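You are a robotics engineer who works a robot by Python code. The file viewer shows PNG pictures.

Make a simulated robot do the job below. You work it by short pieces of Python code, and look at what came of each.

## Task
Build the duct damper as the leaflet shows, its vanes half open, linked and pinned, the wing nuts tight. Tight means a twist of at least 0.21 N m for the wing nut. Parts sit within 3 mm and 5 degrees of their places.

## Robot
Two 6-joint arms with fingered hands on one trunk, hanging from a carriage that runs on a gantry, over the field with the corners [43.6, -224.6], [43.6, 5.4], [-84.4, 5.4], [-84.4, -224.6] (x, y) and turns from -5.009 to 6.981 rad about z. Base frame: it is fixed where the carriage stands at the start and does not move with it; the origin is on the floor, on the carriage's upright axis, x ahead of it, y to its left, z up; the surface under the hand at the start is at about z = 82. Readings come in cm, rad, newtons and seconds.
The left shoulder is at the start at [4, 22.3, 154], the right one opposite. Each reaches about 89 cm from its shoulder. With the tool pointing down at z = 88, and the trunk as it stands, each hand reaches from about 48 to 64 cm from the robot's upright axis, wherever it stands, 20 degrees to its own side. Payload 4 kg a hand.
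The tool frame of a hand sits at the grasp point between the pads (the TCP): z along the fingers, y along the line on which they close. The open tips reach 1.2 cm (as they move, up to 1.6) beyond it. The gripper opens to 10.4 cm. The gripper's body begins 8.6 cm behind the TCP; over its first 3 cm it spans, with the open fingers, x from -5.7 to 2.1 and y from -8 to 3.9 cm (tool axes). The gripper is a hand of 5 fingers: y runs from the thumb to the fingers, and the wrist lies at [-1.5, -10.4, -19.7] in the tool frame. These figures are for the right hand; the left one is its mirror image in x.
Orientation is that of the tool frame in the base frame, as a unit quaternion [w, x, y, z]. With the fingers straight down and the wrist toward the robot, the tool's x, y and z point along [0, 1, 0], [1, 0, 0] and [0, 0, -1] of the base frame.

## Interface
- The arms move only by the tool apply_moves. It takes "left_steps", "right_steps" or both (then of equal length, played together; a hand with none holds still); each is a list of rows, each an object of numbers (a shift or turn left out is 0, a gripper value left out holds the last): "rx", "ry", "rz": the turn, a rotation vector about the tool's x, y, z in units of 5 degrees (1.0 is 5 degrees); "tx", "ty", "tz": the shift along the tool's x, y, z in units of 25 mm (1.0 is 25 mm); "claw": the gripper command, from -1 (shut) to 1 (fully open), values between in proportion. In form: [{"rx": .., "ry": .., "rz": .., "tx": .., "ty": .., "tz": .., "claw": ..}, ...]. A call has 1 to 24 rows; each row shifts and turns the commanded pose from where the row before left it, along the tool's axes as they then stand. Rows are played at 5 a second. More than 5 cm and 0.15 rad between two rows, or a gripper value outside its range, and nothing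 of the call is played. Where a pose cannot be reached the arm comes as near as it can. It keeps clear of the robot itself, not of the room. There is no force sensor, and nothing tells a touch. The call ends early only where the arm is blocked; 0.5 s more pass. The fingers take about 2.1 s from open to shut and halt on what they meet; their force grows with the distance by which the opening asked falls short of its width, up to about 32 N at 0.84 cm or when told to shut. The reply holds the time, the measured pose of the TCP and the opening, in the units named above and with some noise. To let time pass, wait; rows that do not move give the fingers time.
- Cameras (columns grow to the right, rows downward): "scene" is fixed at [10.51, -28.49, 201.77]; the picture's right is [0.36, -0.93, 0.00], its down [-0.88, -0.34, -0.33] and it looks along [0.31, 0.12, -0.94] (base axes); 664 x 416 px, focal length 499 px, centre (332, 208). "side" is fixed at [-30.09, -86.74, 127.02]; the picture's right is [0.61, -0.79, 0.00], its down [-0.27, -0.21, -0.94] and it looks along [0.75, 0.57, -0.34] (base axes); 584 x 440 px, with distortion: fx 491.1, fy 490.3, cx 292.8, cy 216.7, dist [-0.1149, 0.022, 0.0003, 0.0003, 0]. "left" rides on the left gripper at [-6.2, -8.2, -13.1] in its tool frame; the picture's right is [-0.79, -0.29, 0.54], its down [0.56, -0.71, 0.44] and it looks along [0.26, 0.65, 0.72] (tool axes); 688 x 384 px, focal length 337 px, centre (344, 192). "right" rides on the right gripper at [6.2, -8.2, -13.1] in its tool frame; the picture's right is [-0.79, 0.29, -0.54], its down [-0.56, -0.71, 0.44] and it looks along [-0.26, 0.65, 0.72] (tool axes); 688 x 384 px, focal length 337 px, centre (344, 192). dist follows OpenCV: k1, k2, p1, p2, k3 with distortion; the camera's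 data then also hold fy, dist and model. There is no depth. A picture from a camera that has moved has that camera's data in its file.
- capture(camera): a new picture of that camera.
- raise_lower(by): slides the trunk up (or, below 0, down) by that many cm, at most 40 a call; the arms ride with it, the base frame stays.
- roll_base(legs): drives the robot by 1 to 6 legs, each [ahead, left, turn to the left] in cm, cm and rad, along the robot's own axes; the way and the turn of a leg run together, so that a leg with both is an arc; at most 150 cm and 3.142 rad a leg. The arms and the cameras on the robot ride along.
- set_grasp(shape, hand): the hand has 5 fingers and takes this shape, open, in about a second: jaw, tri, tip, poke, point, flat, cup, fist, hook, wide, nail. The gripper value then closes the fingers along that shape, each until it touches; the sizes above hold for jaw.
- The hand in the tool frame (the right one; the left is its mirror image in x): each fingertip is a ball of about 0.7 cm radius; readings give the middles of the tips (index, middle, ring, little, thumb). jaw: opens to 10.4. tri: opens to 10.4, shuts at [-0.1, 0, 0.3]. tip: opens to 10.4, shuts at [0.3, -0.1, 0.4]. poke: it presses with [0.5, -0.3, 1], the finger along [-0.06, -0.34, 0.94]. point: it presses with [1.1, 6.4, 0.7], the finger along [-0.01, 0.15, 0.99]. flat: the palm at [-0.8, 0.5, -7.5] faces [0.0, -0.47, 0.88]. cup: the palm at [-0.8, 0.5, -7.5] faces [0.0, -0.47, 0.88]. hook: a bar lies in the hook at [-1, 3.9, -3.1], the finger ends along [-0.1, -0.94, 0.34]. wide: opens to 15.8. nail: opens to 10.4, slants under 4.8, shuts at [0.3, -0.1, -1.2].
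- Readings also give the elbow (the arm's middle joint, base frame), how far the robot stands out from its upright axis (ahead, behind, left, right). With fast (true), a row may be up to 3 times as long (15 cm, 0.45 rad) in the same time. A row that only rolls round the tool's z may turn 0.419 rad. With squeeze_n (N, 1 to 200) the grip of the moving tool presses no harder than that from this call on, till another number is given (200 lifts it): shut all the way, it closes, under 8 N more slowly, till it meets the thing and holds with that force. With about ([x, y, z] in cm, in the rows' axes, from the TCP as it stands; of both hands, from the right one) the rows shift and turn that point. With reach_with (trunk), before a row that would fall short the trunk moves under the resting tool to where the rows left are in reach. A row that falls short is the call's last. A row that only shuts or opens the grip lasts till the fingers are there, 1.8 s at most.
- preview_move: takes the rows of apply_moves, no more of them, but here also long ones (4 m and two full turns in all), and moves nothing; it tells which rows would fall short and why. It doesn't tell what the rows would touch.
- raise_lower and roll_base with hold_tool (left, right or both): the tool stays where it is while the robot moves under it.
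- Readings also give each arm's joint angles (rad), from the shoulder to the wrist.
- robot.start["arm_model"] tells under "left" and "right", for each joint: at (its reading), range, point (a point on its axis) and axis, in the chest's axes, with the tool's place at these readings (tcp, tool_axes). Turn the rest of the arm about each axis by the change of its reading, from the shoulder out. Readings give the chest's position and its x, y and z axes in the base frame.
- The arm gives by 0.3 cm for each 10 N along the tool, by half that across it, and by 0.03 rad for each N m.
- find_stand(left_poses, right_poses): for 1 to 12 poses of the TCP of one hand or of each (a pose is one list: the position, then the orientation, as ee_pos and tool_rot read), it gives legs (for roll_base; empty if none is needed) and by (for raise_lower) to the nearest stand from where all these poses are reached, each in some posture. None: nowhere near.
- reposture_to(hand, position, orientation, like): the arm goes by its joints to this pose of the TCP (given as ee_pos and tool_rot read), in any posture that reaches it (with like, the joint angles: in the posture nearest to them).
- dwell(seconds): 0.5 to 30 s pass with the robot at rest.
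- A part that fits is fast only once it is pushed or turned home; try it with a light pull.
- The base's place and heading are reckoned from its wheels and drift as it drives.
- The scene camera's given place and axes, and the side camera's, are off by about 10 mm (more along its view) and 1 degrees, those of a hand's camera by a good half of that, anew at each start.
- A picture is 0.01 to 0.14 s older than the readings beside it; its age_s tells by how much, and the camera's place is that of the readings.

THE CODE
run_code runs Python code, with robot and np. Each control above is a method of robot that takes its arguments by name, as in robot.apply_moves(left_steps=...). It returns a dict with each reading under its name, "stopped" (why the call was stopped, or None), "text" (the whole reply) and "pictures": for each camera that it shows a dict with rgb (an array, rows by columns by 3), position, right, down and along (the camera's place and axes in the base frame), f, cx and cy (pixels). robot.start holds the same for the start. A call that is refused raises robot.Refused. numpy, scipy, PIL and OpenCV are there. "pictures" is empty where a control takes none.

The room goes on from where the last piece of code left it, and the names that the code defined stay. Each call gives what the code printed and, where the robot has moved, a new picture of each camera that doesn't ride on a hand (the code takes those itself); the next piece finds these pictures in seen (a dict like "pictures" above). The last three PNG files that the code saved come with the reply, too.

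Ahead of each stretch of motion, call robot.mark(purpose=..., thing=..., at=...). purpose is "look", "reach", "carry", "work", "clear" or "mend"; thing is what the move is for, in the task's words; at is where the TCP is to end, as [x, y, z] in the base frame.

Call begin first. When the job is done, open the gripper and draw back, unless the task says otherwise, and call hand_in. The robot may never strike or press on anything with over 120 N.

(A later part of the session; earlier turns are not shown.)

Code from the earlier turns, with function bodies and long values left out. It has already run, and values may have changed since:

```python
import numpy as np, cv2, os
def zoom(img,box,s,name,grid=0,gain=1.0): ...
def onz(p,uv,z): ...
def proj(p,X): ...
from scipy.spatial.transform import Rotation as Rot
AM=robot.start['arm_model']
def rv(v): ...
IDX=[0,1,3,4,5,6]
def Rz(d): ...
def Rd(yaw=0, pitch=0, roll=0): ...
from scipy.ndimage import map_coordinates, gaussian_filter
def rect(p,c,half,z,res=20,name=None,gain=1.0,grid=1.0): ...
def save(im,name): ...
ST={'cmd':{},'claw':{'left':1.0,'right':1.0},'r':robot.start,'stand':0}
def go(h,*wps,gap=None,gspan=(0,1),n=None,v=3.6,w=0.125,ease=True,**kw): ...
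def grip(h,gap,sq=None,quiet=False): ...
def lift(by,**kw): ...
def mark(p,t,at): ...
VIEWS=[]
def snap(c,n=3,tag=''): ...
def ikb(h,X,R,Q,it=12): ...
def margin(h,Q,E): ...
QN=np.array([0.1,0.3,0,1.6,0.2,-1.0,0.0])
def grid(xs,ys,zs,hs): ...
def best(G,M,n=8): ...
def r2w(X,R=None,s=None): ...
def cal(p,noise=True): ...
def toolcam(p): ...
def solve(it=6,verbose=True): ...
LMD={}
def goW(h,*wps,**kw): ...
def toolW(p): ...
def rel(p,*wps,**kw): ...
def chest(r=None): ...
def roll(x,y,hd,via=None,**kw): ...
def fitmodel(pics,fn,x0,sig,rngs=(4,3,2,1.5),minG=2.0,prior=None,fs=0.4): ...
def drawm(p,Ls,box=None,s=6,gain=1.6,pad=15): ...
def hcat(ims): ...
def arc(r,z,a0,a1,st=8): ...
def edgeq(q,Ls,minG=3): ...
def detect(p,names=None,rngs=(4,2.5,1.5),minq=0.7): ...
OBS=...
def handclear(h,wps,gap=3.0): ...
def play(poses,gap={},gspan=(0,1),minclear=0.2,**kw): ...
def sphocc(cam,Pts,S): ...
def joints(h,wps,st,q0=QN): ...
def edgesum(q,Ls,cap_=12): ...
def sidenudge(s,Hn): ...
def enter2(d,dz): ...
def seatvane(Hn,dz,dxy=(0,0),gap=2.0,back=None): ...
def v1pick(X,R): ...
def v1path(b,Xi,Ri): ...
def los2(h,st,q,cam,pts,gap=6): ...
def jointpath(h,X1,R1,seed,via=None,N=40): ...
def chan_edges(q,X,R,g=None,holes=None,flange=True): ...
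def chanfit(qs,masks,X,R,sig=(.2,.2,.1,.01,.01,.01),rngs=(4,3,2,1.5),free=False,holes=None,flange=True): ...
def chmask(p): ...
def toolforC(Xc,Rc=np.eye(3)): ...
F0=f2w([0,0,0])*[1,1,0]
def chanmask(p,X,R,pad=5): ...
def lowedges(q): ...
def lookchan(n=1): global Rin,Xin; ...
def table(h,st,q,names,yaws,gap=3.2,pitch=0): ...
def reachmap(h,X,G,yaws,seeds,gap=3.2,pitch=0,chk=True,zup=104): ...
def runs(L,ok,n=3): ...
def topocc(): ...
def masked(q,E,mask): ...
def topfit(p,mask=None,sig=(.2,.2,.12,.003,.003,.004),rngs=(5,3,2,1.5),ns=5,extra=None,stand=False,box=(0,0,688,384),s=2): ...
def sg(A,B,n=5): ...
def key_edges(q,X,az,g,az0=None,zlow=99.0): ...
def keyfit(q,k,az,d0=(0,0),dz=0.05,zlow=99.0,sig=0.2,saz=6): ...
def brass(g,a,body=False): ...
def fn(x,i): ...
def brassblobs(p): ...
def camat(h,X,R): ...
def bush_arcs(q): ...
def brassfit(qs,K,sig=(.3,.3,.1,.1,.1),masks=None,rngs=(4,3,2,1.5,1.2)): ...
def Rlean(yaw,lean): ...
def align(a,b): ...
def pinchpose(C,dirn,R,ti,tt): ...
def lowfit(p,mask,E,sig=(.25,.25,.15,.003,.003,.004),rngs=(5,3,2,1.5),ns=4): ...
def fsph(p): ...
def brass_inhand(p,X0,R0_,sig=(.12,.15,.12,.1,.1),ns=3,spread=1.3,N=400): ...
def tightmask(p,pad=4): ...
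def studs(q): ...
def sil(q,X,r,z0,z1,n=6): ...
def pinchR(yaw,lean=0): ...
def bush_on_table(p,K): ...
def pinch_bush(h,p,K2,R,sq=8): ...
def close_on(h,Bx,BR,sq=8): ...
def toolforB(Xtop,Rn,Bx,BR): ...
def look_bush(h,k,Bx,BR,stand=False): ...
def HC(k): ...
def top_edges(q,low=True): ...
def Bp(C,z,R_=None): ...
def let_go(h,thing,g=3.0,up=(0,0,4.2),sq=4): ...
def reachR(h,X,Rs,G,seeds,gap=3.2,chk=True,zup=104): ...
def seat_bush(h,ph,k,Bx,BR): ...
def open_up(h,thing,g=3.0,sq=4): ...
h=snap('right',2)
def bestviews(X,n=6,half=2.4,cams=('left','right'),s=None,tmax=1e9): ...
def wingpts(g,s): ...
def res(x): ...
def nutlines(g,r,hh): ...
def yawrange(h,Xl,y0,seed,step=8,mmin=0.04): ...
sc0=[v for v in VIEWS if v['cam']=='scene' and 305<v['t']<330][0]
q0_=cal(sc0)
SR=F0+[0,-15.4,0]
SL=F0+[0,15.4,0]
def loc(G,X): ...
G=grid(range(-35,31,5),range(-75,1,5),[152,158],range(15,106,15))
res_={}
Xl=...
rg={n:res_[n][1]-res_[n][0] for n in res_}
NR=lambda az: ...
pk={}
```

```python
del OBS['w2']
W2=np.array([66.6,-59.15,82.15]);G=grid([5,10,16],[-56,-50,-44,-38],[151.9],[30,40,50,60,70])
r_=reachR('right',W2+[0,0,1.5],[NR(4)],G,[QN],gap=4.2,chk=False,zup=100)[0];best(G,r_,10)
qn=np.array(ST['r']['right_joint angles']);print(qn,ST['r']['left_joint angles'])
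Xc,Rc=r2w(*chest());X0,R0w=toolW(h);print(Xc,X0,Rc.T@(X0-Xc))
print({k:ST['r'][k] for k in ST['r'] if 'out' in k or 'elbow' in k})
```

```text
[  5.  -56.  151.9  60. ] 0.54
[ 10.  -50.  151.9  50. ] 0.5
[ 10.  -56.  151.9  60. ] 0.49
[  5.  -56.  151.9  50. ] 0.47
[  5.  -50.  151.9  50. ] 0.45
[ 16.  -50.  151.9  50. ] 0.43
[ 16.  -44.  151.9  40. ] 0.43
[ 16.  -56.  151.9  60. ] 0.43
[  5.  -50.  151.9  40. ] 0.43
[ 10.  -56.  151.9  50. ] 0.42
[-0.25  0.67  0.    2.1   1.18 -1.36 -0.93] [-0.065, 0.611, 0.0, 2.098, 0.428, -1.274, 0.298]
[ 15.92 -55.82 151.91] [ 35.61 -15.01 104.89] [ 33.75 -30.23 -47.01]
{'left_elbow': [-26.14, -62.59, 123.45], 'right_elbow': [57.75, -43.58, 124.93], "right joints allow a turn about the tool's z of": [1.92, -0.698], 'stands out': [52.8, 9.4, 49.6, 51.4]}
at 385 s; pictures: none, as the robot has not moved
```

```python
NI,NT=np.array([0.74,2.05,0.39]),np.array([0.0,-2.45,0.28])
def nutR(az): return Rz(az-90)@Rd(90)@align(NI-NT,[0,1,0])
R=nutR(4);Xg=W2+[0,0,1.15]-R@((NI+NT)/2)
st2=np.array([10,-53,151.9,55])
mark('reach','wing nut',Xg)
roll(10,-53,55)
X0,R0w=r2w(*ST['cmd']['right']);print(X0)
wps=[(np.array([60,-53,100]),nutR(60)),(Xg+[-0.5,0,8],R),(Xg+[0,0,3.4],R)]
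print(joints('right',[(X0,R0w)]+wps+[(Xg,R)],st2,np.array(ST['r']['right_joint angles']))[:,-1])
goW('right',*wps,gap=4.3)
p=snap('right',3);print(ST['r']['right_fingertips']);save(zoom(p['rgb'],(0,0,688,384),2,None,20,1.3),'a.png')
```

```text
legs [[1.87, 6.52, -0.89]] chest [  9.87 -53.03 151.8 ] 55.73 [9.45, -53.03, 0.972] None
left t=388.3 pos [  3.49   7.9  114.43] err [-0.17 -0.49  0.05] rot err(deg) [ 0.33 -0.07 -0.15] gap 3.36 
right t=388.3 pos [ 53.74 -42.14 104.9 ] err [ 0.   -0.2   0.22] rot err(deg) [ 0.66  0.46 -0.37] gap 3.05 
[ 53.69 -41.86 104.68]
[0.43 0.39 0.37 0.37 0.41 0.4  0.45 0.5  0.57 0.62 0.56 0.52]
right t=393.0 pos [ 66.54 -59.77  87.15] err [-0.25 -0.15  0.11] rot err(deg) [ 0.54  0.31 -0.63] gap 4.15 
[[0.78, 2.67, 0.42], [-1.0, -0.43, -4.68], [-2.54, -0.65, -5.48], [-4.19, -1.0, -6.23], [0.04, -2.9, 0.26]]
at 393 s; pictures: scene, side, a.png
```

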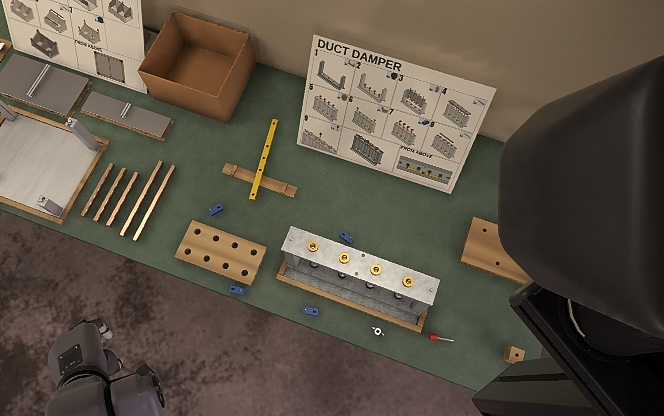

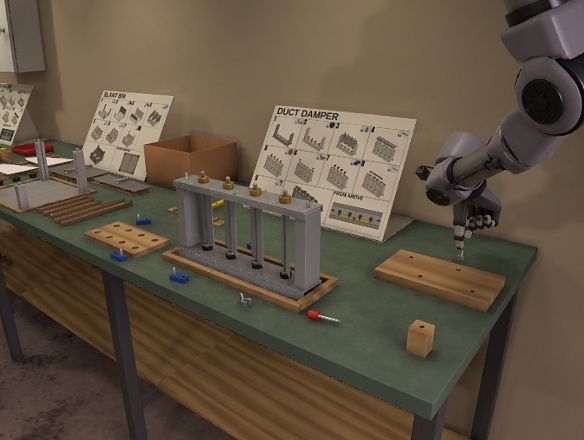

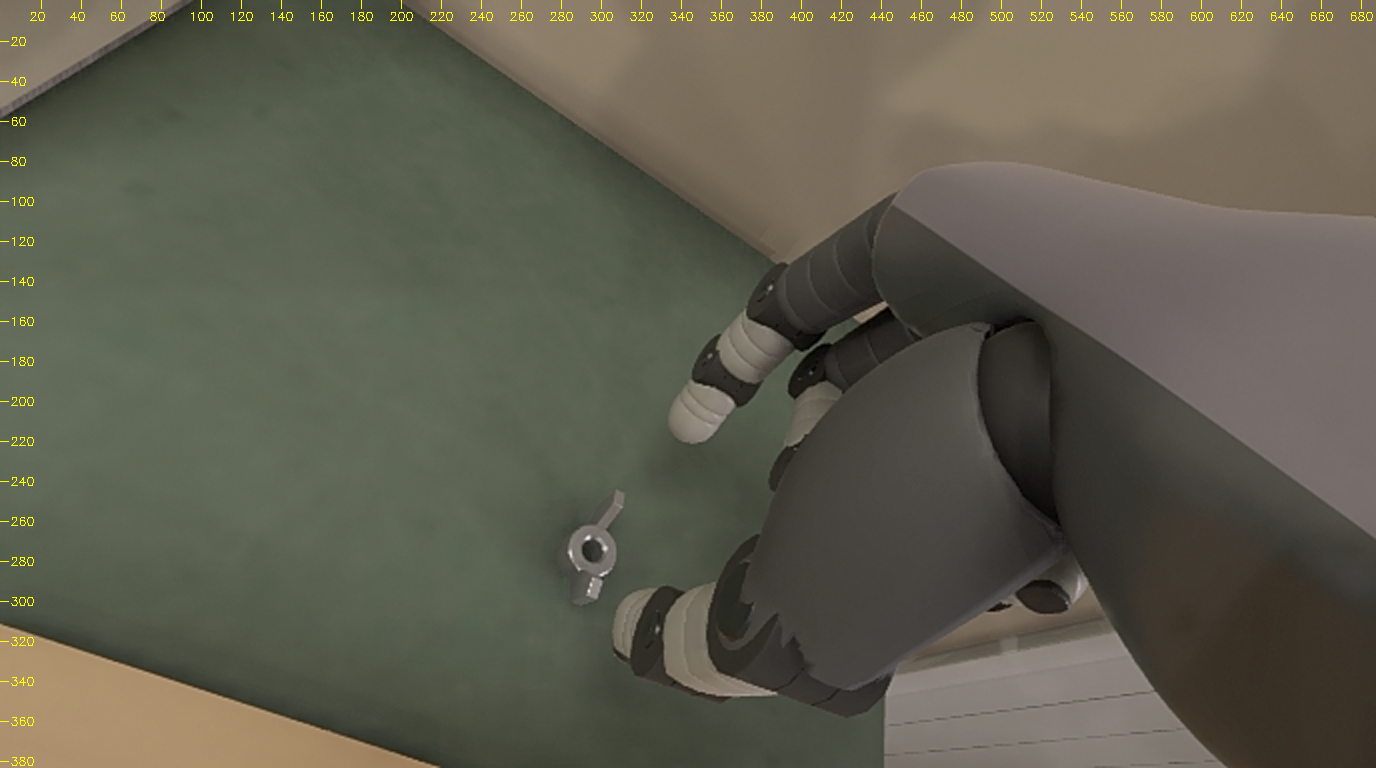

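```python
src='''
from scipy.spatial import ConvexHull
def solid(P_):
    e=np.unique(ConvexHull(P_).equations.round(5),axis=0);return e[:,:3],e[:,3]
def cylpts(r,z0,z1,c=(0,0),n=16,r1=None): return np.vstack([arc(r,z0,0,359,360/n),arc(r if r1 is None else r1,z1,0,359,360/n)])+[c[0],c[1],0]
def hidden(P_,c,solids,eps=0.025):
    D=c-P_;out=np.zeros(len(P_),bool)
    for A,b in solids:
        f0=P_@A.T+b+eps;df=D@A.T
        with np.errstate(divide='ignore',invalid='ignore'): t=-f0/df
        lo=np.where(df<0,t,-np.inf).max(1);hi=np.where(df>0,t,np.inf).min(1);out|=(np.maximum(lo,0)<np.minimum(hi,1))&~((np.abs(df)<1e-12)&(f0>0)).any(1)
    return out
def cylsils(c,r,z0,z1,ctr=(0,0),n=6,r1=None):
    t=np.arctan2(c[1]-ctr[1],c[0]-ctr[0]);r1=r if r1 is None else r1
    return [sg([ctr[0]+r*np.cos(a),ctr[1]+r*np.sin(a),z0],[ctr[0]+r1*np.cos(a),ctr[1]+r1*np.sin(a),z1],n) for a in(t+np.pi/2,t-np.pi/2)]
def line(A,B,st=0.07,m=0.04):
    A=np.array(A,float);B=np.array(B,float);L=np.linalg.norm(B-A);u=(B-A)/L;return sg(A+u*m,B-u*m,max(3,int(L/st)))
WP=[(0.68,0.84),(1.1,1.76),(1.61,1.68),(1.52,0.58),(0.72,0.15)];WT=0.14
def nut_edges(c):
    E=[arc(0.735,0.84,0,356,6),arc(0.39,0.84,0,350,12),arc(0.74,0.03,0,356,6)]+cylsils(c,0.745,.1,.75)
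    for s in(1,-1):
        for u in(1,-1): E+=[line([s*WP[i][0],u*WT,WP[i][1]],[s*WP[i+1][0],u*WT,WP[i+1][1]]) for i in range(4)]
        E+=[line([s*r,WT,z],[s*r,-WT,z],0.06,0.02) for r,z in WP[1:4]]
    return E
NUT=dict(edges=nut_edges,solids=[solid(cylpts(0.74,0,0.84))]+[solid([[s*r,u*WT,z] for r,z in WP for u in(1,-1)]) for s in(1,-1)],c=np.array([0,0,1.1]))
def vis_edges(q,M,X,R,occ=None,mask=None):
    c=R.T@(q['position']-X);out=[];H,W=q['rgb'].shape[:2]
    for L in M['edges'](c):
        ok=~hidden(L,c,M['solids']);Lw=L@R.T+X
        if occ is not None: ok&=~sphocc(q['position'],Lw,occ)
        uv=proj(q,Lw);ok&=(uv[:,0]>3)&(uv[:,0]<W-4)&(uv[:,1]>3)&(uv[:,1]<H-4)
        if mask is not None: ok[ok]=~mask[uv[ok,1].round().astype(int),uv[ok,0].round().astype(int)]
        out+=runs(L,ok)
    return out
def objfit(qs,M,X0,R0_,sig,occs=None,masks=None,N=400,ns=3,spread=1.3,s=9,name='obj',Rs=None,minG=0.8,quiet=False,pad=10):
    """sig: shift along the frame's axes and turn about them (about the model's point c)"""
    sig=np.array(sig,float);X0=np.array(X0,float);c=M['c'];C0=X0+R0_@c;n=len(qs);occs=occs or [None]*n;masks=masks or [None]*n
    def pose(x): R=rv(x[3:])@R0_;return C0+x[:3]-R@c,R
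    rs=np.random.RandomState(1);C=rs.randn(N,6)*sig*spread;C[0]=0;sc=-0.03*((C/sig)**2).sum(1);PS=[pose(x) for x in C]
    for q,o,m in zip(qs,occs,masks):
        im=gaussian_filter(np.sqrt(q['rgb'].astype(np.float32)/255)*255,(0.9,0.9,0));Gm=np.minimum(np.sqrt((np.array(np.gradient(im,axis=(0,1)))**2).sum((0,3))),12)
        Pb=np.vstack(vis_edges(q,M,X0,R0_,o,m));uv=proj(q,np.vstack([Pb@R.T+X for X,R in PS]));sc=sc+map_coordinates(Gm,[uv[:,1],uv[:,0]],order=1).reshape(N,-1).mean(1)/n
    res=[]
    for i in np.argsort(-sc)[:ns]:
        x=C[i]
        for it in range(2):
            parts=[vis_edges(q,M,*pose(x),o,m) for q,o,m in zip(qs,occs,masks)]
            def fn(x,k): X,R=pose(x);return [L@R.T+X for L in parts[k]]
            x,sd,e=fitmodel(qs,fn,x,sig,minG=minG,prior=np.zeros(6),rngs=(2,1.5) if it==0 else (1.2,1.2))
        res.append((np.mean([edgesum(q,fn(x,k)) for k,q in enumerate(qs)])-0.03*np.sum((x/sig)**2),x,sd,[fn(x,k) for k in range(n)]))
    s_,x,sd,E=max(res,key=lambda r:r[0])
    if not quiet: print(name,'moved',x[:3],np.degrees(x[3:]),'sd',sd[:3],np.degrees(sd[3:]),'q %.2f'%edgeq(qs[0],E[0],2),np.round(sorted(r[0] for r in res)[::-1],1))
    return (*pose(x),hcat([drawm(q,E_,None,s,1.4,pad) for q,E_ in zip(qs,E)]))
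def azof(R): return np.degrees(np.arctan2(R[1,0],R[0,0]))
def toW(p,S):
    X,R=toolW(p);return np.c_[S[:,:3]@R.T+X,S[:,3]]
'''
open('lib20.py','w').write(src);exec(compile(src,'lib20.py','exec'))
q=cal(p);W0=onz(q,(295.5,274.5),82.99)*[1,1,0]+[0,0,82.15];print(W0)
Wx,WR,im=objfit([q],NUT,W0,Rz(4),(.1,.1,.1,.002,.002,.08),s=12,name='nut');print(Wx,azof(WR));save(im,'a.png')
```

```text
[ 66.54 -58.96  82.15]
nut moved [ 0.02 -0.05 -0.03] [-0.01  0.01 -2.51] sd [0.02 0.02 0.05] [0.11 0.11 0.22] q 0.69 [9. 9. 9.]
[ 66.56 -59.01  82.12] 1.487845060402503
at 393 s; pictures: a.png
```

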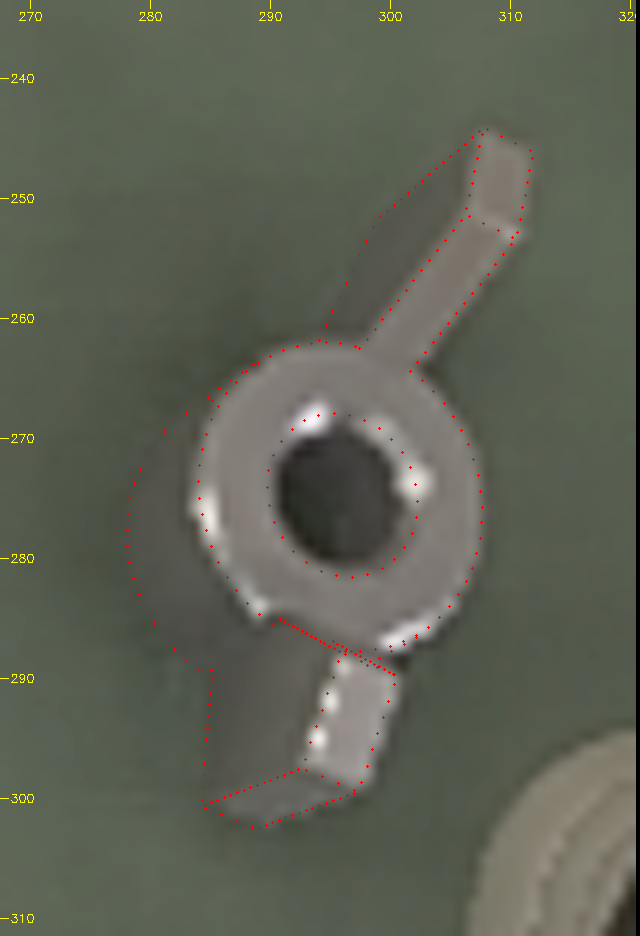

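```python
src='''
NI,NT=np.array([0.75,2.1,0.41]),np.array([0.02,-2.4,0.27]);NC=(NI+NT)/2
def nutR(az): return Rz(az-90)@Rd(90)@align(NI-NT,[0,1,0])
def nut_inhand(p,Nx,NR_,sig=(.08,.08,.06,.03,.03,.04),occ=None,**kw):
    S=fsph(p)+[0,0,0,0.05]
    Nx,NR_,im=objfit([toolcam(p)],NUT,Nx,NR_,sig,occs=[S if occ is None else np.vstack([S,occ])],name='nut',pad=16,**kw);t=p['tips']
    print('tips in nut frame',[(NR_.T@(x-Nx)).round(2) for x in t[[0,4]]],'line',[(NR_.T@(x-Nx)).round(2) for x in (NI,NT)]);return Nx,NR_,im
'''
open('lib20.py','a').write(src);exec(compile(src,'lib20b.py','exec'))
R=nutR(azof(WR));Xg=Wx+[0,0,1.17]-R@NC
rel(p,(Xg+[0,0,1.3],R),(Xg,R),v=1.3,minclear=-1)
p3=snap('right',2);Nx,NR_,im=nut_inhand(p3,R.T@(Wx-Xg),R.T@WR,sig=(.1,.1,.08,.005,.005,.02));save(im,'a.png')
```

```text
right t=395.0 pos [ 66.63 -59.37  83.81] err [-0.23 -0.04  0.15] rot err(deg) [ 0.78  0.36 -0.65] gap 4.15 
nut moved [-0.16 -0.04 -0.03] [ 0.04 -0.22 -0.22] sd [0.02 0.02 0.04] [0.23 0.24 0.23] q 0.78 [9.4 9.4 9.4]
tips in nut frame [array([2.91, 0.08, 1.15]), array([-2.71,  0.26,  1.13])] line [array([2.34, 0.15, 1.14]), array([-2.22,  0.16,  1.14])]
at 395 s; pictures: scene, side, a.png
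```

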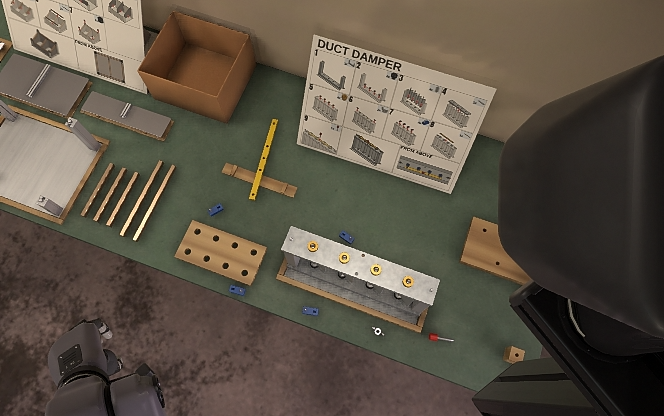

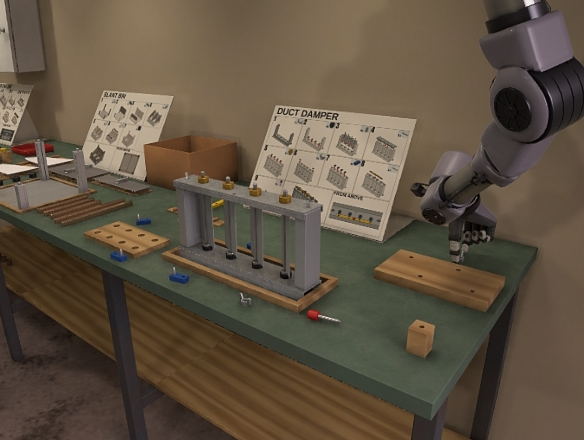

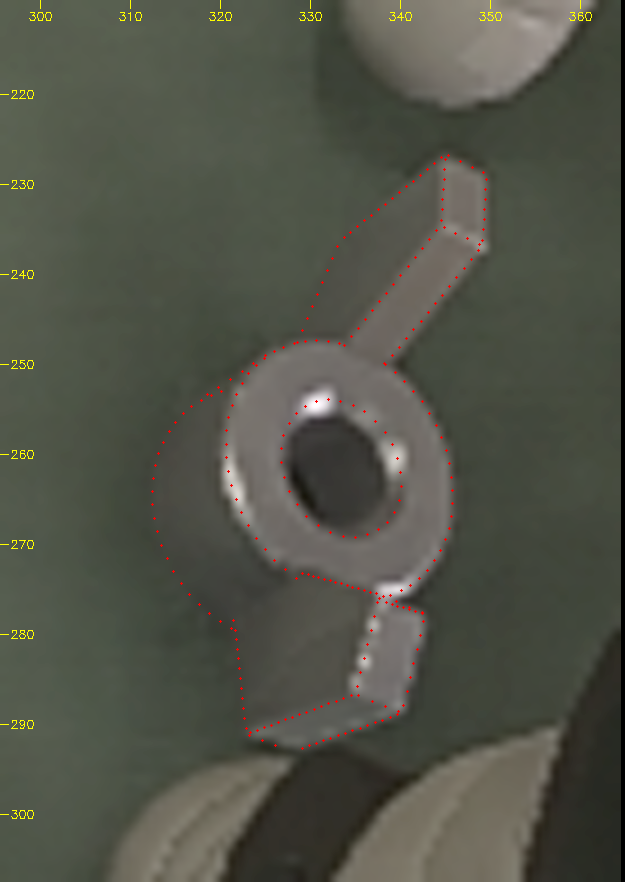

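```python
def nudge(h,d,dr=(0,0,0),n=2,**kw):
    X,Rc_=ST['cmd'][h];return play({h:[(X+Rc_@np.array(d,float),Rc_@rv(dr))]*n},minclear=-2,quiet=True,**kw)
def balls(p,r=0.7,T=None):
    tc=toolcam(p);out=[]
    for t in (p['tips'][[0,4]] if T is None else T):
        v=t-tc['position'];A=align([0,0,1],v);out.append(arc(r,0,0,360,6)@A.T+t)
    return out
d=NR_@np.array([-0.05,-0.16,0.03]);nudge('right',d)
p3=snap('right',2);Nx,NR_,im=nut_inhand(p3,Nx-d,NR_,sig=(.1,.1,.08,.005,.005,.02))
save(hcat([im,drawm(toolcam(p3),balls(p3),(295,180,385,335),6,1.3)]),'a.png')
```

```text
nut moved [-0.01  0.03 -0.01] [ 0.03 -0.15  0.1 ] sd [0.02 0.03 0.04] [0.23 0.24 0.24] q 0.77 [9.4 9.4 9.4]
tips in nut frame [array([ 2.84, -0.06,  1.17]), array([-2.78,  0.12,  1.15])] line [array([2.27, 0.01, 1.16]), array([-2.29,  0.02,  1.15])]
at 396 s; pictures: scene, side, a.png
```

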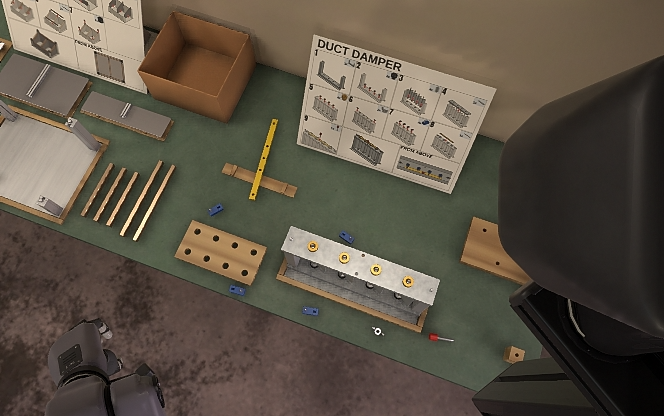

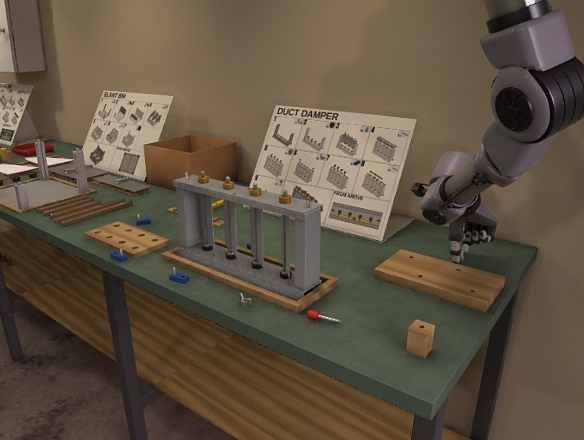

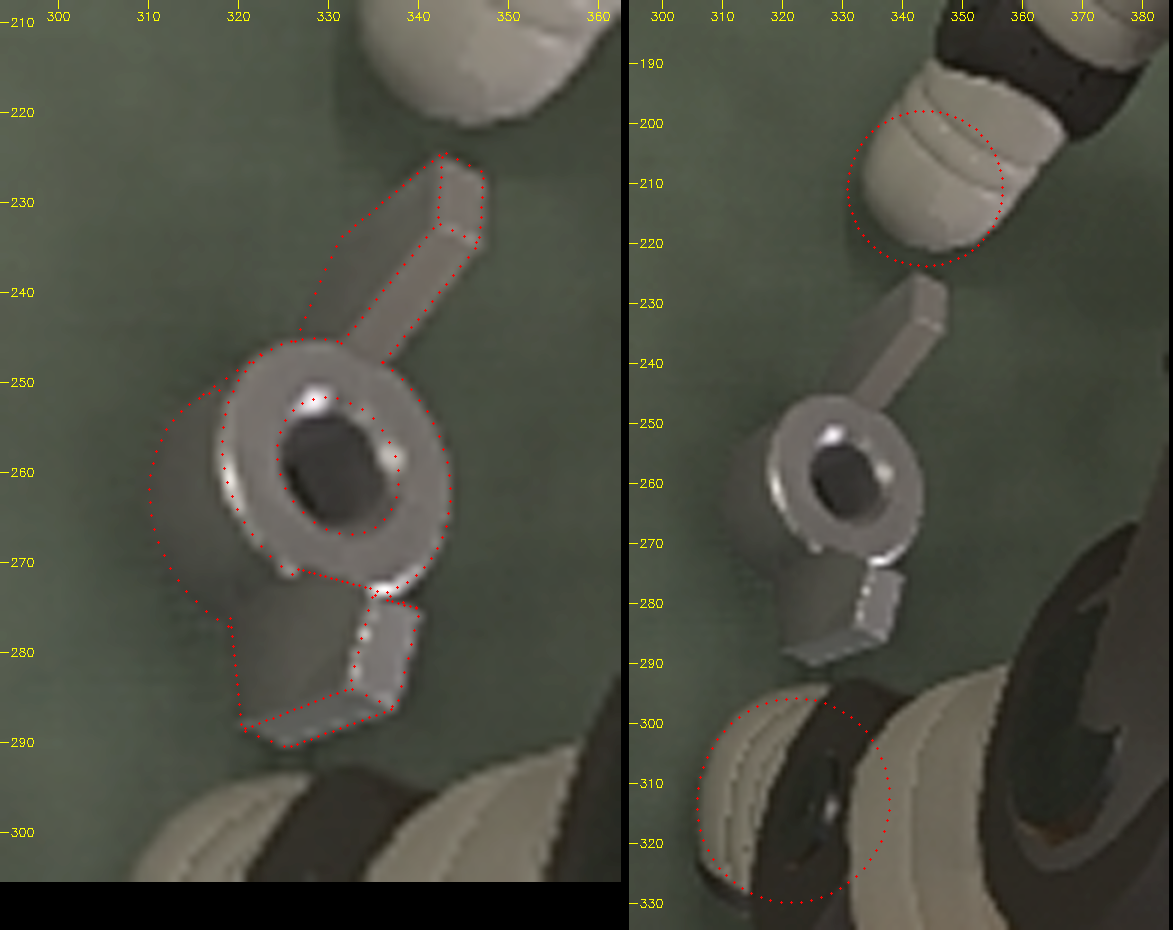

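```python
grip('right',0,7)
ph=snap('right',2);Nx,NR_,im=nut_inhand(ph,Nx,NR_,sig=(.08,.1,.06,.05,.05,.06));save(im,'a.png')
```

```text
right t=396.6 pos [ 66.71 -59.48  83.83] err [-0.11  0.01  0.14] rot err(deg) [ 0.7   0.44 -0.65] gap 2.67 
tips [[0.71, 2.03, 0.53], [-1.04, -0.35, -4.89], [-2.58, -0.69, -5.66], [-4.29, -0.97, -6.32], [-0.01, -2.15, 0.22]]
nut moved [ 0.04  0.04 -0.03] [ 0.32 -0.9  -0.63] sd [0.02 0.03 0.04] [0.43 0.46 0.38] q 0.73 [9.1 9.1 9.1]
tips in nut frame [array([ 2.15, -0.07,  1.03]), array([-2.1 , -0.06,  1.16])] line [array([ 2.22, -0.05,  1.15]), array([-2.34,  0.01,  1.11])]
at 397 s; pictures: scene, side, a.png
```

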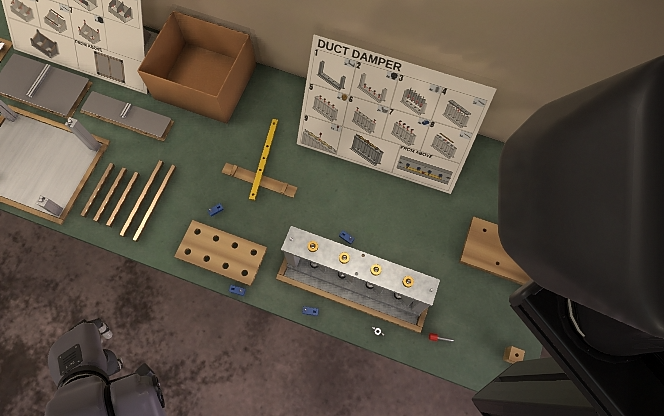

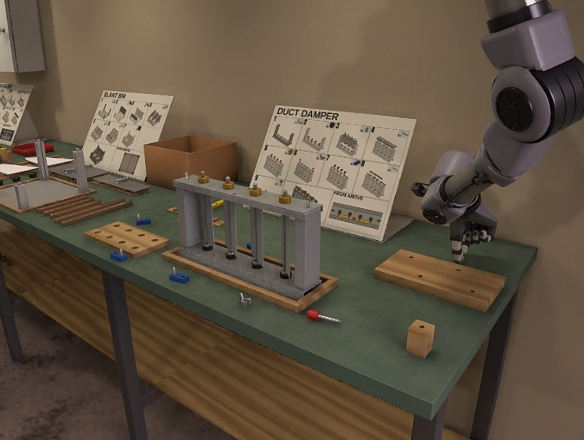

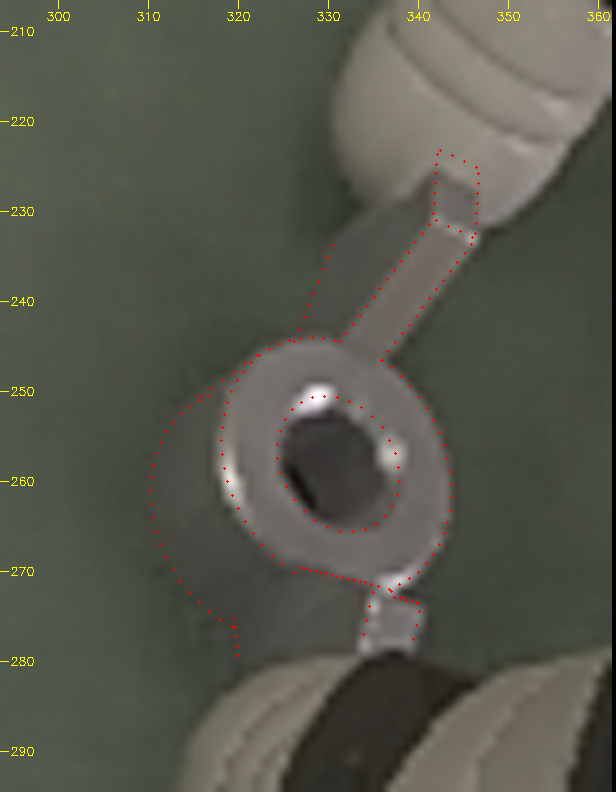

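```python
X0,R0w=toolW(p3)
mark('carry','wing nut',SR+[0,0,101])
X,Rc_=ST['cmd']['right'];go('right',(X+[0,0,2.2],Rc_),v=1.1)
p4=snap('right',1);Nx,NR_,im=nut_inhand(p4,Nx,NR_,sig=(.05,.05,.05,.05,.05,.04),N=100,ns=2);save(im,'a.png')
qn=np.array(ST['r']['right_joint angles'])
for st in ([-25,-9,151.9,30],[-22,-8,151.9,30],[-25,-12,151.9,35],[-22,-14,151.9,35],[-27,-8,151.9,30]):
    G=np.array([st]);print(st,[np.array(yawrange('right',loc(G,X_+[0,0,100.6]),0,QN,step=4)[:2]).ravel()+st[3] for X_ in(SR,SL)],reachR('right',np.array([25.9,-34.9,83.6]),[nutR(78)],G,[QN],chk=False,zup=100).ravel())
```

```text
right t=397.9 pos [ 66.51 -59.54  86.  ] err [-0.31 -0.05  0.11] rot err(deg) [ 0.7   0.44 -0.65] gap 2.71 
nut moved [-0.01  0.02 -0.06] [ 0.15  0.87 -0.23] sd [0.01 0.02 0.04] [0.43 0.45 0.36] q 0.74 [9.3 9.3]
tips in nut frame [array([ 2.13, -0.07,  0.97]), array([-2.12, -0.04,  1.11])] line [array([ 2.2 , -0.04,  1.09]), array([-2.36,  0.03,  1.05])]
[-25, -9, 151.9, 30] [array([-110.,  146.]), array([-110.,  166.])] [0.26]
[-22, -8, 151.9, 30] [array([-110.,  150.]), array([-106.,  146.])] [0.1]
[-25, -12, 151.9, 35] [array([-105.,  159.]), array([-105.,  175.])] [0.04]
[-22, -14, 151.9, 35] [array([-101.,   39.]), array([-37., 155.])] [0.04]
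[-27, -8, 151.9, 30] [array([-110.,  114.]), array([-110.,  146.])] [0.28]
at 398 s; pictures: scene, side, a.png
```

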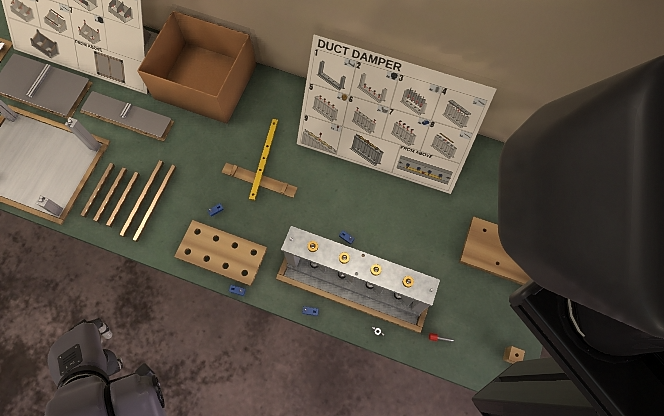

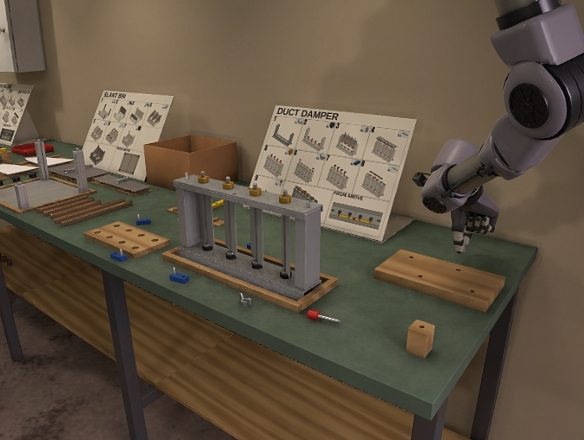

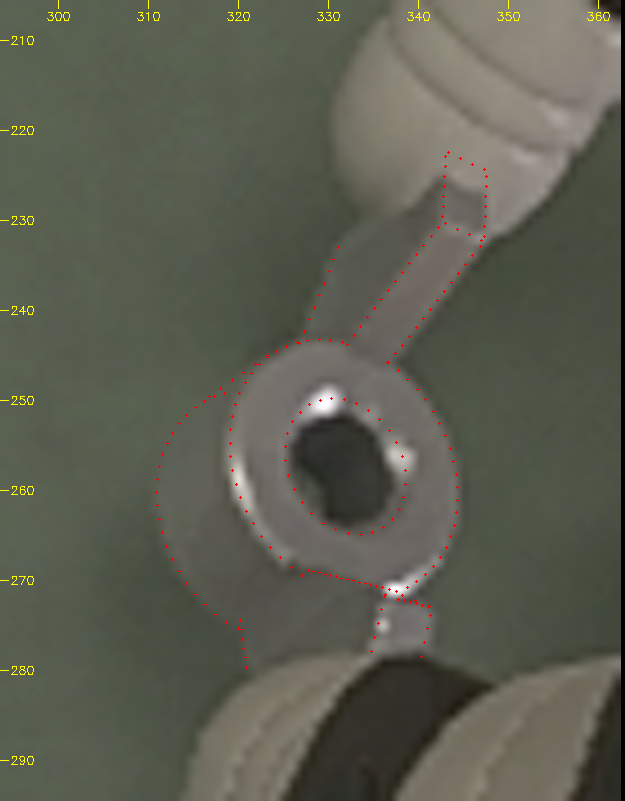

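```python
G=grid([-26,-23,-20,-17,-14],[-14,-11,-8,-5,-2],[156,159],[20,25,30,35])
Y=[yawrange('right',loc(G,X_+[0,0,100.6]),0,QN,step=6,mmin=0.1) for X_ in(SR,SL)];w=reachR('right',np.array([25.9,-34.9,83.6]),[nutR(78)],G,[QN],chk=False,zup=100).ravel()
s_=np.minimum(np.minimum(Y[0][1]-Y[0][0],Y[1][1]-Y[1][0])/1000,w)
for i in np.argsort(-s_)[:10]: print(G[i],[(y[0][i]+G[i,3],y[1][i]+G[i,3]) for y in Y],w[i].round(2))
```

```text
[-23.  -5. 156.  30.] [(np.float64(-162.0), np.float64(108.0)), (np.float64(-132.0), np.float64(168.0))] 0.34
[-23. -11. 159.  35.] [(np.float64(-151.0), np.float64(125.0)), (np.float64(-109.0), np.float64(149.0))] 0.29
[-26.  -8. 156.  35.] [(np.float64(-151.0), np.float64(101.0)), (np.float64(-121.0), np.float64(149.0))] 0.3
[-26. -11. 156.  35.] [(np.float64(-157.0), np.float64(113.0)), (np.float64(-109.0), np.float64(143.0))] 0.33
[-26. -14. 156.  35.] [(np.float64(-157.0), np.float64(125.0)), (np.float64(-97.0), np.float64(137.0))] 0.39
[-26.  -8. 156.  30.] [(np.float64(-144.0), np.float64(96.0)), (np.float64(-102.0), np.float64(132.0))] 0.24
[-20. -11. 159.  35.] [(np.float64(-139.0), np.float64(173.0)), (np.float64(-25.0), np.float64(191.0))] 0.25
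[-23. -11. 156.  35.] [(np.float64(-121.0), np.float64(167.0)), (np.float64(-127.0), np.float64(173.0))] 0.21
[-23.  -8. 156.  30.] [(np.float64(-156.0), np.float64(120.0)), (np.float64(-30.0), np.float64(162.0))] 0.4
[-20.  -5. 156.  30.] [(np.float64(-132.0), np.float64(162.0)), (np.float64(-36.0), np.float64(150.0))] 0.25
at 398 s; pictures: none, as the robot has not moved
```

```python
X0,R0w=r2w(*ST['cmd']['right'])
wps=[(X0+[-0.5,0.3,4],nutR(20)),(np.array([65,-58,101.3]),nutR(85))]
print(joints('right',[(X0,R0w)]+wps,st2,np.array(ST['r']['right_joint angles']))[:,-1])
goW('right',*wps,v=3.2)
print(ST['r']['right_finger_gap'])
if ST['r']['right_finger_gap']>2.3:
    lift(4.1)
    roll(-24,-10,34)
    ph=snap('right',2);Nx,NR_,im=nut_inhand(ph,Nx,NR_,sig=(.05,.05,.05,.05,.05,.04),N=100,ns=2);save(im,'b.png')
    save(topfit(ph,tightmask(ph,8),sig=(.5,.5,.12,.003,.003,.008),rngs=(9,6,4,2,1.5),stand=True,extra=studs,ns=8),'a.png');print(toolW(ph)[0])
```

```text
[ 0.53  0.58  0.52  0.39  0.26  0.1  -0.1 ]
right max err 0.53 margins [0.14 0.77 0.69 2.41 1.24 1.47] min|q5| 0.04 max dq 0.19 end [-1.01  1.21  0.    1.75 -0.12  0.06  1.04]
Traceback (most recent call last):
  File "code254", line 4, in <module>
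    goW('right',*wps,v=3.2)
    ~~~^^^^^^^^^^^^^^^^^^^^
RuntimeError: not reachable by my model; nothing moved
at 398 s; pictures: none, as the robot has not moved
```

```python
qn=np.array(ST['r']['right_joint angles']);st3=np.array([-24,-10,156,34])
for X1,y in (((65,-58),40),((62,-52),60),((62,-52),85),((66,-50),85),((70,-52),85),((70,-52),100)):
    wps=[(X0+[-0.5,0.3,4],nutR(20)),(np.array([*X1,101.3]),nutR(y))];J=joints('right',[(X0,R0w)]+wps,st2,qn)
    b=Rz(-st2[3])@(np.array([*X1,105.4])-st2[:3]*[1,1,0]);X2=Rz(st3[3])@b+st3[:3]*[1,1,0]
    J2=joints('right',[(X2,nutR(y-21)),(SR+[0,0,103.5],nutR(135))],st3,J[-1,:7])
    print(X1,y,J[:,-1].min().round(2),X2,J2[:,-1].round(2),J2[-1,:7])
```

```text
(65, -58) 40 0.28 [ 25.56 -34.38 105.4 ] [ 0.28  0.16 -0.13  0.28  0.39  0.47  0.31 -0.11] [ 0.46  0.88  0.    0.19 -1.93  1.68  0.44]
(62, -52) 60 0.43 [ 24.9 -27.7 105.4] [0.43 0.24 0.12 0.22 0.35 0.47 0.27] [ 0.29  0.85  0.    0.8   1.39 -1.74 -2.19]
(62, -52) 85 0.29 [ 24.9 -27.7 105.4] [0.29 0.2  0.24 0.36 0.47 0.27] [ 0.29  0.85  0.    0.8   1.39 -1.74 -2.19]
(66, -50) 85 0.38 [ 29.36 -27.27 105.4 ] [0.39 0.34 0.34 0.41 0.5  0.27] [ 0.29  0.85  0.    0.8   1.39 -1.74 -2.19]
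(70, -52) 85 0.31 [ 32.37 -30.57 105.4 ] [0.31 0.3  0.35 0.42 0.51 0.27] [ 0.29  0.85  0.    0.8   1.39 -1.74 -2.19]
(70, -52) 100 0.28 [ 32.37 -30.57 105.4 ] [0.34 0.36 0.43 0.51 0.27] [ 0.29  0.85  0.    0.8   1.39 -1.74 -2.19]
at 398 s; pictures: none, as the robot has not moved
```

```python
wps=[(X0+[-0.2,0.5,4],nutR(15)),(np.array([67.5,-51,101.3]),nutR(92))]
goW('right',*wps,v=3.2)
if ST['r']['right_finger_gap']>2.3:
    lift(4.1)
    roll(-24,-10,34)
    ph=snap('right',2);Nx,NR_,im=nut_inhand(ph,Nx,NR_,sig=(.05,.05,.05,.05,.05,.04),N=100,ns=2);save(im,'b.png')
    save(topfit(ph,tightmask(ph,8),sig=(.5,.5,.12,.003,.003,.008),rngs=(9,6,4,2,1.5),stand=True,extra=studs,ns=8),'a.png');print(toolW(ph)[0])
```

```text
right t=401.4 pos [ 67.43 -51.38 101.34] err [-0.11 -0.3   0.04] rot err(deg) [ 0.54  0.17 -0.57] gap 2.71 
left t=402.5 pos [  3.48   7.93 118.56] err [-0.18 -0.46  0.08] rot err(deg) [ 0.33 -0.07 -0.15] gap 3.36 
right t=402.5 pos [ 67.56 -51.4  105.41] err [ 0.02 -0.32  0.01] rot err(deg) [ 0.55  0.29 -0.68] gap 2.71 
legs [[6.4, 54.73, -0.38]] chest [-24.89  -9.36 155.78] 33.81 [-24.6, -9.56, 0.585] None
left t=405.9 pos [ -7.78  49.75 118.49] err [-0.03 -0.29 -0.07] rot err(deg) [ 0.28 -0.09 -0.27] gap 3.36 
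right t=405.9 pos [ 29.44 -29.04 105.39] err [ 0.1  -0.07 -0.07] rot err(deg) [ 0.58  0.05 -0.77] gap 2.71 
nut moved [-0.02  0.01 -0.01] [1.02 1.25 0.42] sd [0.01 0.02 0.03] [0.43 0.43 0.34] q 0.65 [9.3 9.3]
tips in nut frame [array([ 2.12, -0.04,  0.99]), array([-2.13, -0.03,  1.07])] line [array([ 2.19, -0.01,  1.11]), array([-2.37,  0.04,  1.  ])]
cam nudge [-0.02 -0.18 -0.  ] [-0.08  0.09 -0.01] sd [0.07 0.11 0.08] rms 0.30 q 0.77 [9.5 9.5 9.5 9.5 9.5]
stand [-0.06 -0.12] 0.014737735283777519
[ 29.31 -29.16 105.42]
at 406 s; pictures: scene, side, b.png, a.png
```

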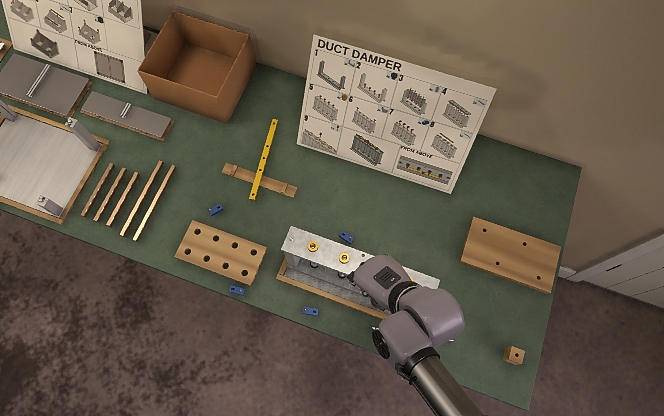

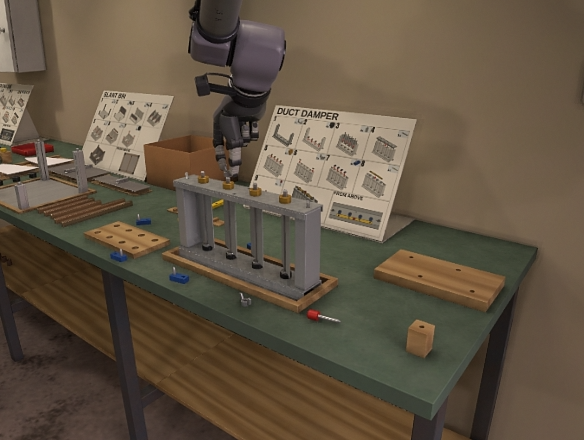

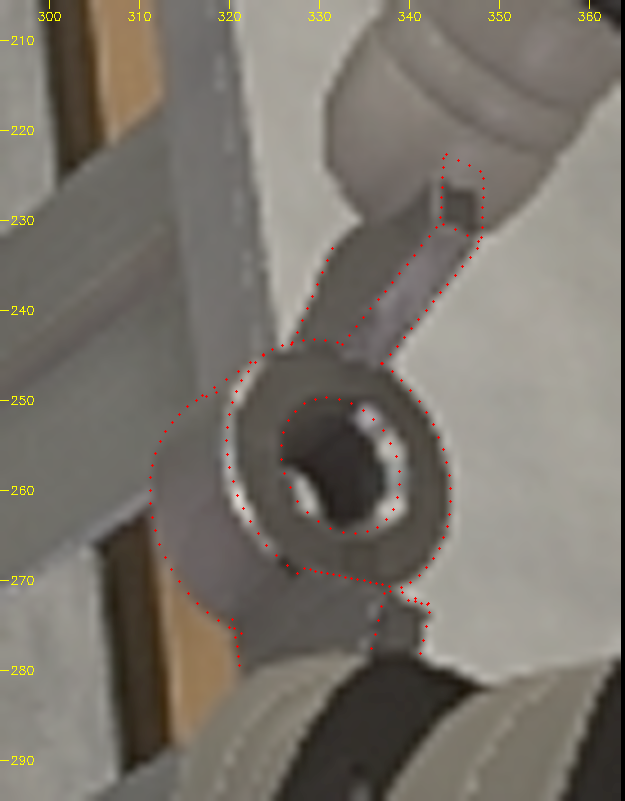

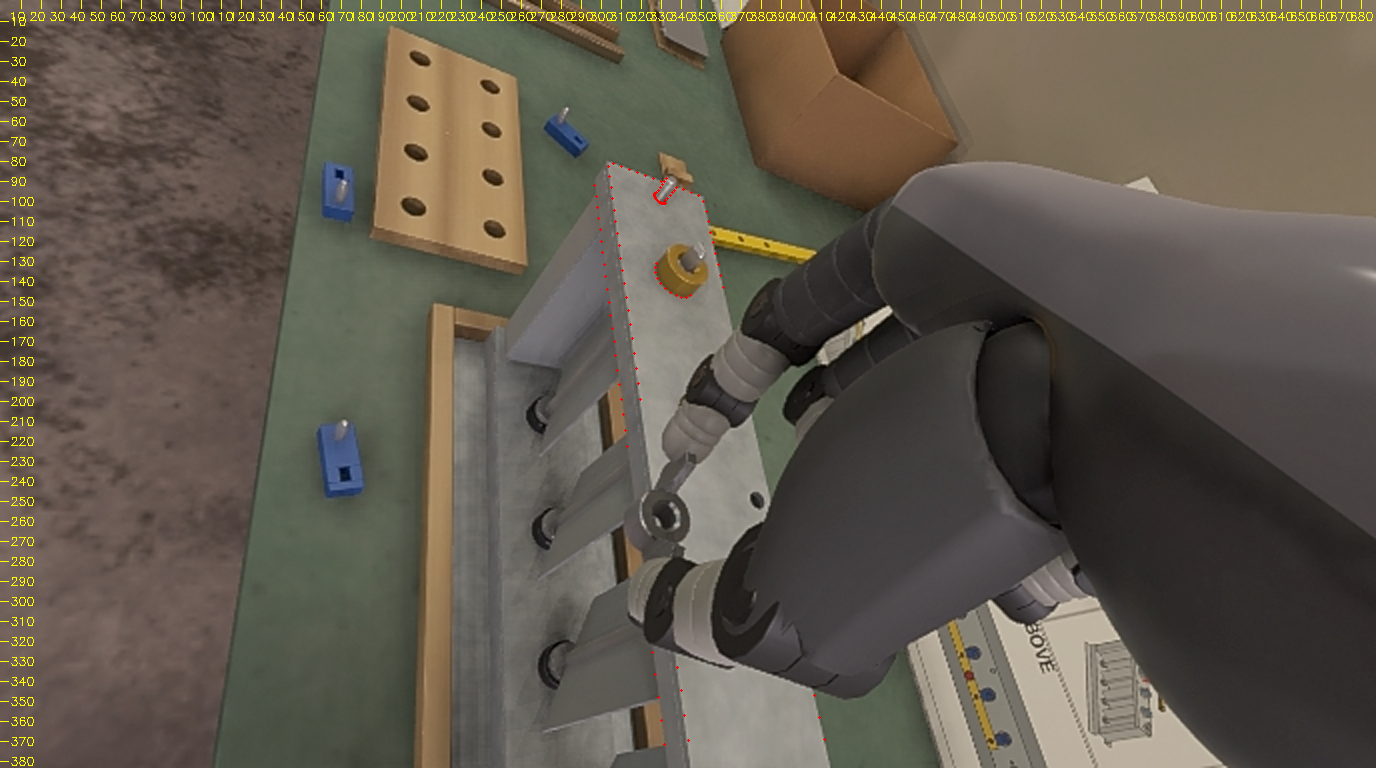

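```python
print(detect(ph,list(LMD)));solve(2,1);print(toolW(ph)[0])
Xc,Rc=r2w(*chest());st3=np.r_[Xc,azof(Rc)];print(st3)
def toolforN(Xn,az,Nx,NR_):
    Rt=Rz(az)@NR_.T;return np.array(Xn,float)-Rt@Nx,Rt
qn=np.array(ST['r']['right_joint angles'])
for z in (100.2,99):
    wps=[toolW(ph),toolforN(SR+[0,0,102],120,Nx,NR_)]+[toolforN(SR+[0,0,z],a,Nx,NR_) for a in range(165,-181,-15)]
    J=joints('right',wps,st3,qn);print(len(J),J[-24:,-1].round(2).tolist())
print(J[-24::3].round(2))
```

```text
['R1', 'R2', 'R3', 'R4', 'R5', 'R6', 'R7', 'R8']
n 362 median px 0.09 view rms [0.05 0.04 0.04] [0.05 0.05 0.06]
outliers []
[ 29.42 -29.17 105.44]
[-24.88  -9.56 155.78  33.87]
30 [-0.33, -0.31, -0.15, -0.16, -3.72, -11.49, -11.75, -8.43, -5.9, -3.73, -1.26, 0.54, 0.7, 0.79, 0.66, 0.49, 0.34, 0.22, 0.14, 0.09, 0.08, 0.14, -0.18, -0.63]
30 [-0.42, -0.42, -0.32, 0.07, -0.5, -7.39, -12.45, -11.11, -8.02, -5.23, -2.89, 0.52, 0.73, 0.82, 0.69, 0.52, 0.38, 0.26, 0.18, 0.13, 0.14, -0.05, -0.25, -0.53]
[[  0.68   0.65   0.     0.3    0.73  -1.88  -2.9    4.2   -0.42]
 [  0.52   0.81   0.     0.37   1.33  -1.6   -2.27   0.13   0.07]
 [  2.97   0.93   0.     0.03  -0.7    0.01  -2.62 124.5  -12.45]
 [  0.2    1.41   0.     2.24   0.62  -1.85   0.12  52.3   -5.23]
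 [ -0.42   0.7    0.     1.56  -0.08  -0.9    1.44   0.     0.73]
 [ -0.11   0.52   0.     1.41  -0.15  -1.49   1.84   0.     0.52]
 [  0.23   0.49   0.     1.03  -0.    -1.83   2.34   0.     0.18]
 [  0.76   0.53   0.     0.16   0.2   -1.7    2.8    0.47  -0.05]]
at 406 s; pictures: none, as the robot has not moved
```

```python
for z in (100.2,99):
    wps=[toolW(ph),toolforN(SR+[0,0,102],120,Nx,NR_)]+[toolforN(SR+[0,0,z],a,Nx,NR_) for a in range(135,-181,-15)]
    J=joints('right',wps,st3,qn);print(len(J),dict(zip(range(135,-181,-15),J[-22:,-1].round(2).tolist())))
print(J[-22::2].round(2))
```

```text
26 {135: -0.25, 120: -0.16, 105: -3.72, 90: -11.49, 75: -11.75, 60: -8.43, 45: -5.9, 30: -3.73, 15: -1.26, 0: 0.54, -15: 0.7, -30: 0.79, -45: 0.66, -60: 0.49, -75: 0.34, -90: 0.22, -105: 0.14, -120: 0.09, -135: 0.08, -150: 0.14, -165: -0.18, -180: -0.63}
26 {135: -0.34, 120: 0.06, 105: -0.51, 90: -7.4, 75: -12.45, 60: -11.11, 45: -8.01, 30: -5.23, 15: -2.89, 0: 0.52, -15: 0.73, -30: 0.82, -45: 0.69, -60: 0.52, -75: 0.38, -90: 0.26, -105: 0.18, -120: 0.13, -135: 0.14, -150: -0.05, -165: -0.25, -180: -0.53}
[[  0.67   0.74   0.     0.21   1.07  -1.73  -2.53   3.38  -0.34]
 [  0.78   0.82   0.     0.03   1.26  -1.44  -2.33   5.06  -0.51]
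 [  2.97   0.93   0.     0.03  -0.7    0.01  -2.62 124.5  -12.45]
 [  0.78   1.3    0.     1.94   0.12  -1.77  -0.89  80.15  -8.01]
 [ -0.19   1.05   0.     2.26   0.59  -1.65   0.59  28.91  -2.89]
 [ -0.42   0.7    0.     1.56  -0.08  -0.9    1.44   0.     0.73]
 [ -0.22   0.57   0.     1.49  -0.15  -1.31   1.7    0.     0.69]
 [  0.     0.5    0.     1.3   -0.13  -1.63   1.99   0.     0.38]
 [  0.23   0.49   0.     1.03  -0.    -1.83   2.34   0.     0.18]
 [  0.49   0.52   0.     0.63   0.19  -1.87   2.69   0.     0.14]
 [  0.77   0.56   0.     0.16   0.34  -1.77   2.94   2.51  -0.25]]
at 406 s; pictures: none, as the robot has not moved
```

```python
def sweep(X,st,azs,q0,Rf):
    out=[];i0=len(azs)//2;res={}
    for seq in (azs[i0:],azs[:i0+1][::-1]):
        q=np.array(q0,float)[None]
        for j,a in enumerate(seq):
            Xt,Rt=Rf(X,a);Rc=Rz(st[3]);q,E=ikb('right',(Rc.T@(Xt-st[:3]))[None],(Rc.T@Rt)[None],q,30 if j==0 else 8);res[a]=(round(float(margin('right',q,E)[0]),2),q[0].copy())
    return res
azs=list(range(-165,166,15))
for dz in (0,-2,-4):
  for n,X in (('SR',SR),('SL',SL)):
    r_=sweep(X+[0,0,99.8],st3+[0,0,dz,0],azs,QN,lambda X,a:toolforN(X,a,Nx,NR_));print(dz,n,[r_[a][0] for a in azs])
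print(azs)
```

```text
0 SR [-0.21, 0.03, 0.1, 0.1, 0.15, 0.24, 0.35, 0.5, 0.67, 0.8, 0.71, 0.53, 0.31, 0.15, 0.12, 0.31, 0.38, 0.45, 0.52, 0.26, -0.21, -0.34, -0.37]
0 SL [-1.03, -0.61, -0.25, -0.08, 0.09, 0.15, 0.13, 0.12, 0.12, 0.13, 0.16, 0.2, 0.26, 0.33, 0.42, 0.5, 0.57, 0.61, 0.61, 0.5, 0.35, 0.26, -0.12]
-2 SR [-0.03, 0.03, 0.01, 0.03, 0.08, 0.17, 0.29, 0.44, 0.62, 0.75, 0.66, 0.56, 0.31, 0.12, 0.04, 0.24, 0.3, 0.38, 0.47, 0.41, 0.1, -0.16, -0.23]
-2 SL [-1.08, -0.61, -0.19, -0.02, 0.1, 0.14, 0.13, 0.12, 0.12, 0.13, 0.16, 0.2, 0.26, 0.34, 0.43, 0.52, 0.59, 0.63, 0.63, 0.47, 0.31, 0.19, 0.16]
-4 SR [-0.26, -0.2, -0.22, -0.13, 0.02, 0.11, 0.23, 0.39, 0.56, 0.69, 0.59, 0.48, 0.31, 0.06, -0.06, 0.11, 0.21, 0.31, 0.4, 0.43, 0.22, 0.11, 0.07]
-4 SL [-0.94, -0.51, -0.1, 0.02, 0.02, 0.07, 0.13, 0.11, 0.11, 0.12, 0.15, 0.2, 0.27, 0.35, 0.45, 0.54, 0.61, 0.65, 0.62, 0.44, 0.27, 0.14, 0.06]
[-165, -150, -135, -120, -105, -90, -75, -60, -45, -30, -15, 0, 15, 30, 45, 60, 75, 90, 105, 120, 135, 150, 165]
at 406 s; pictures: none, as the robot has not moved
```

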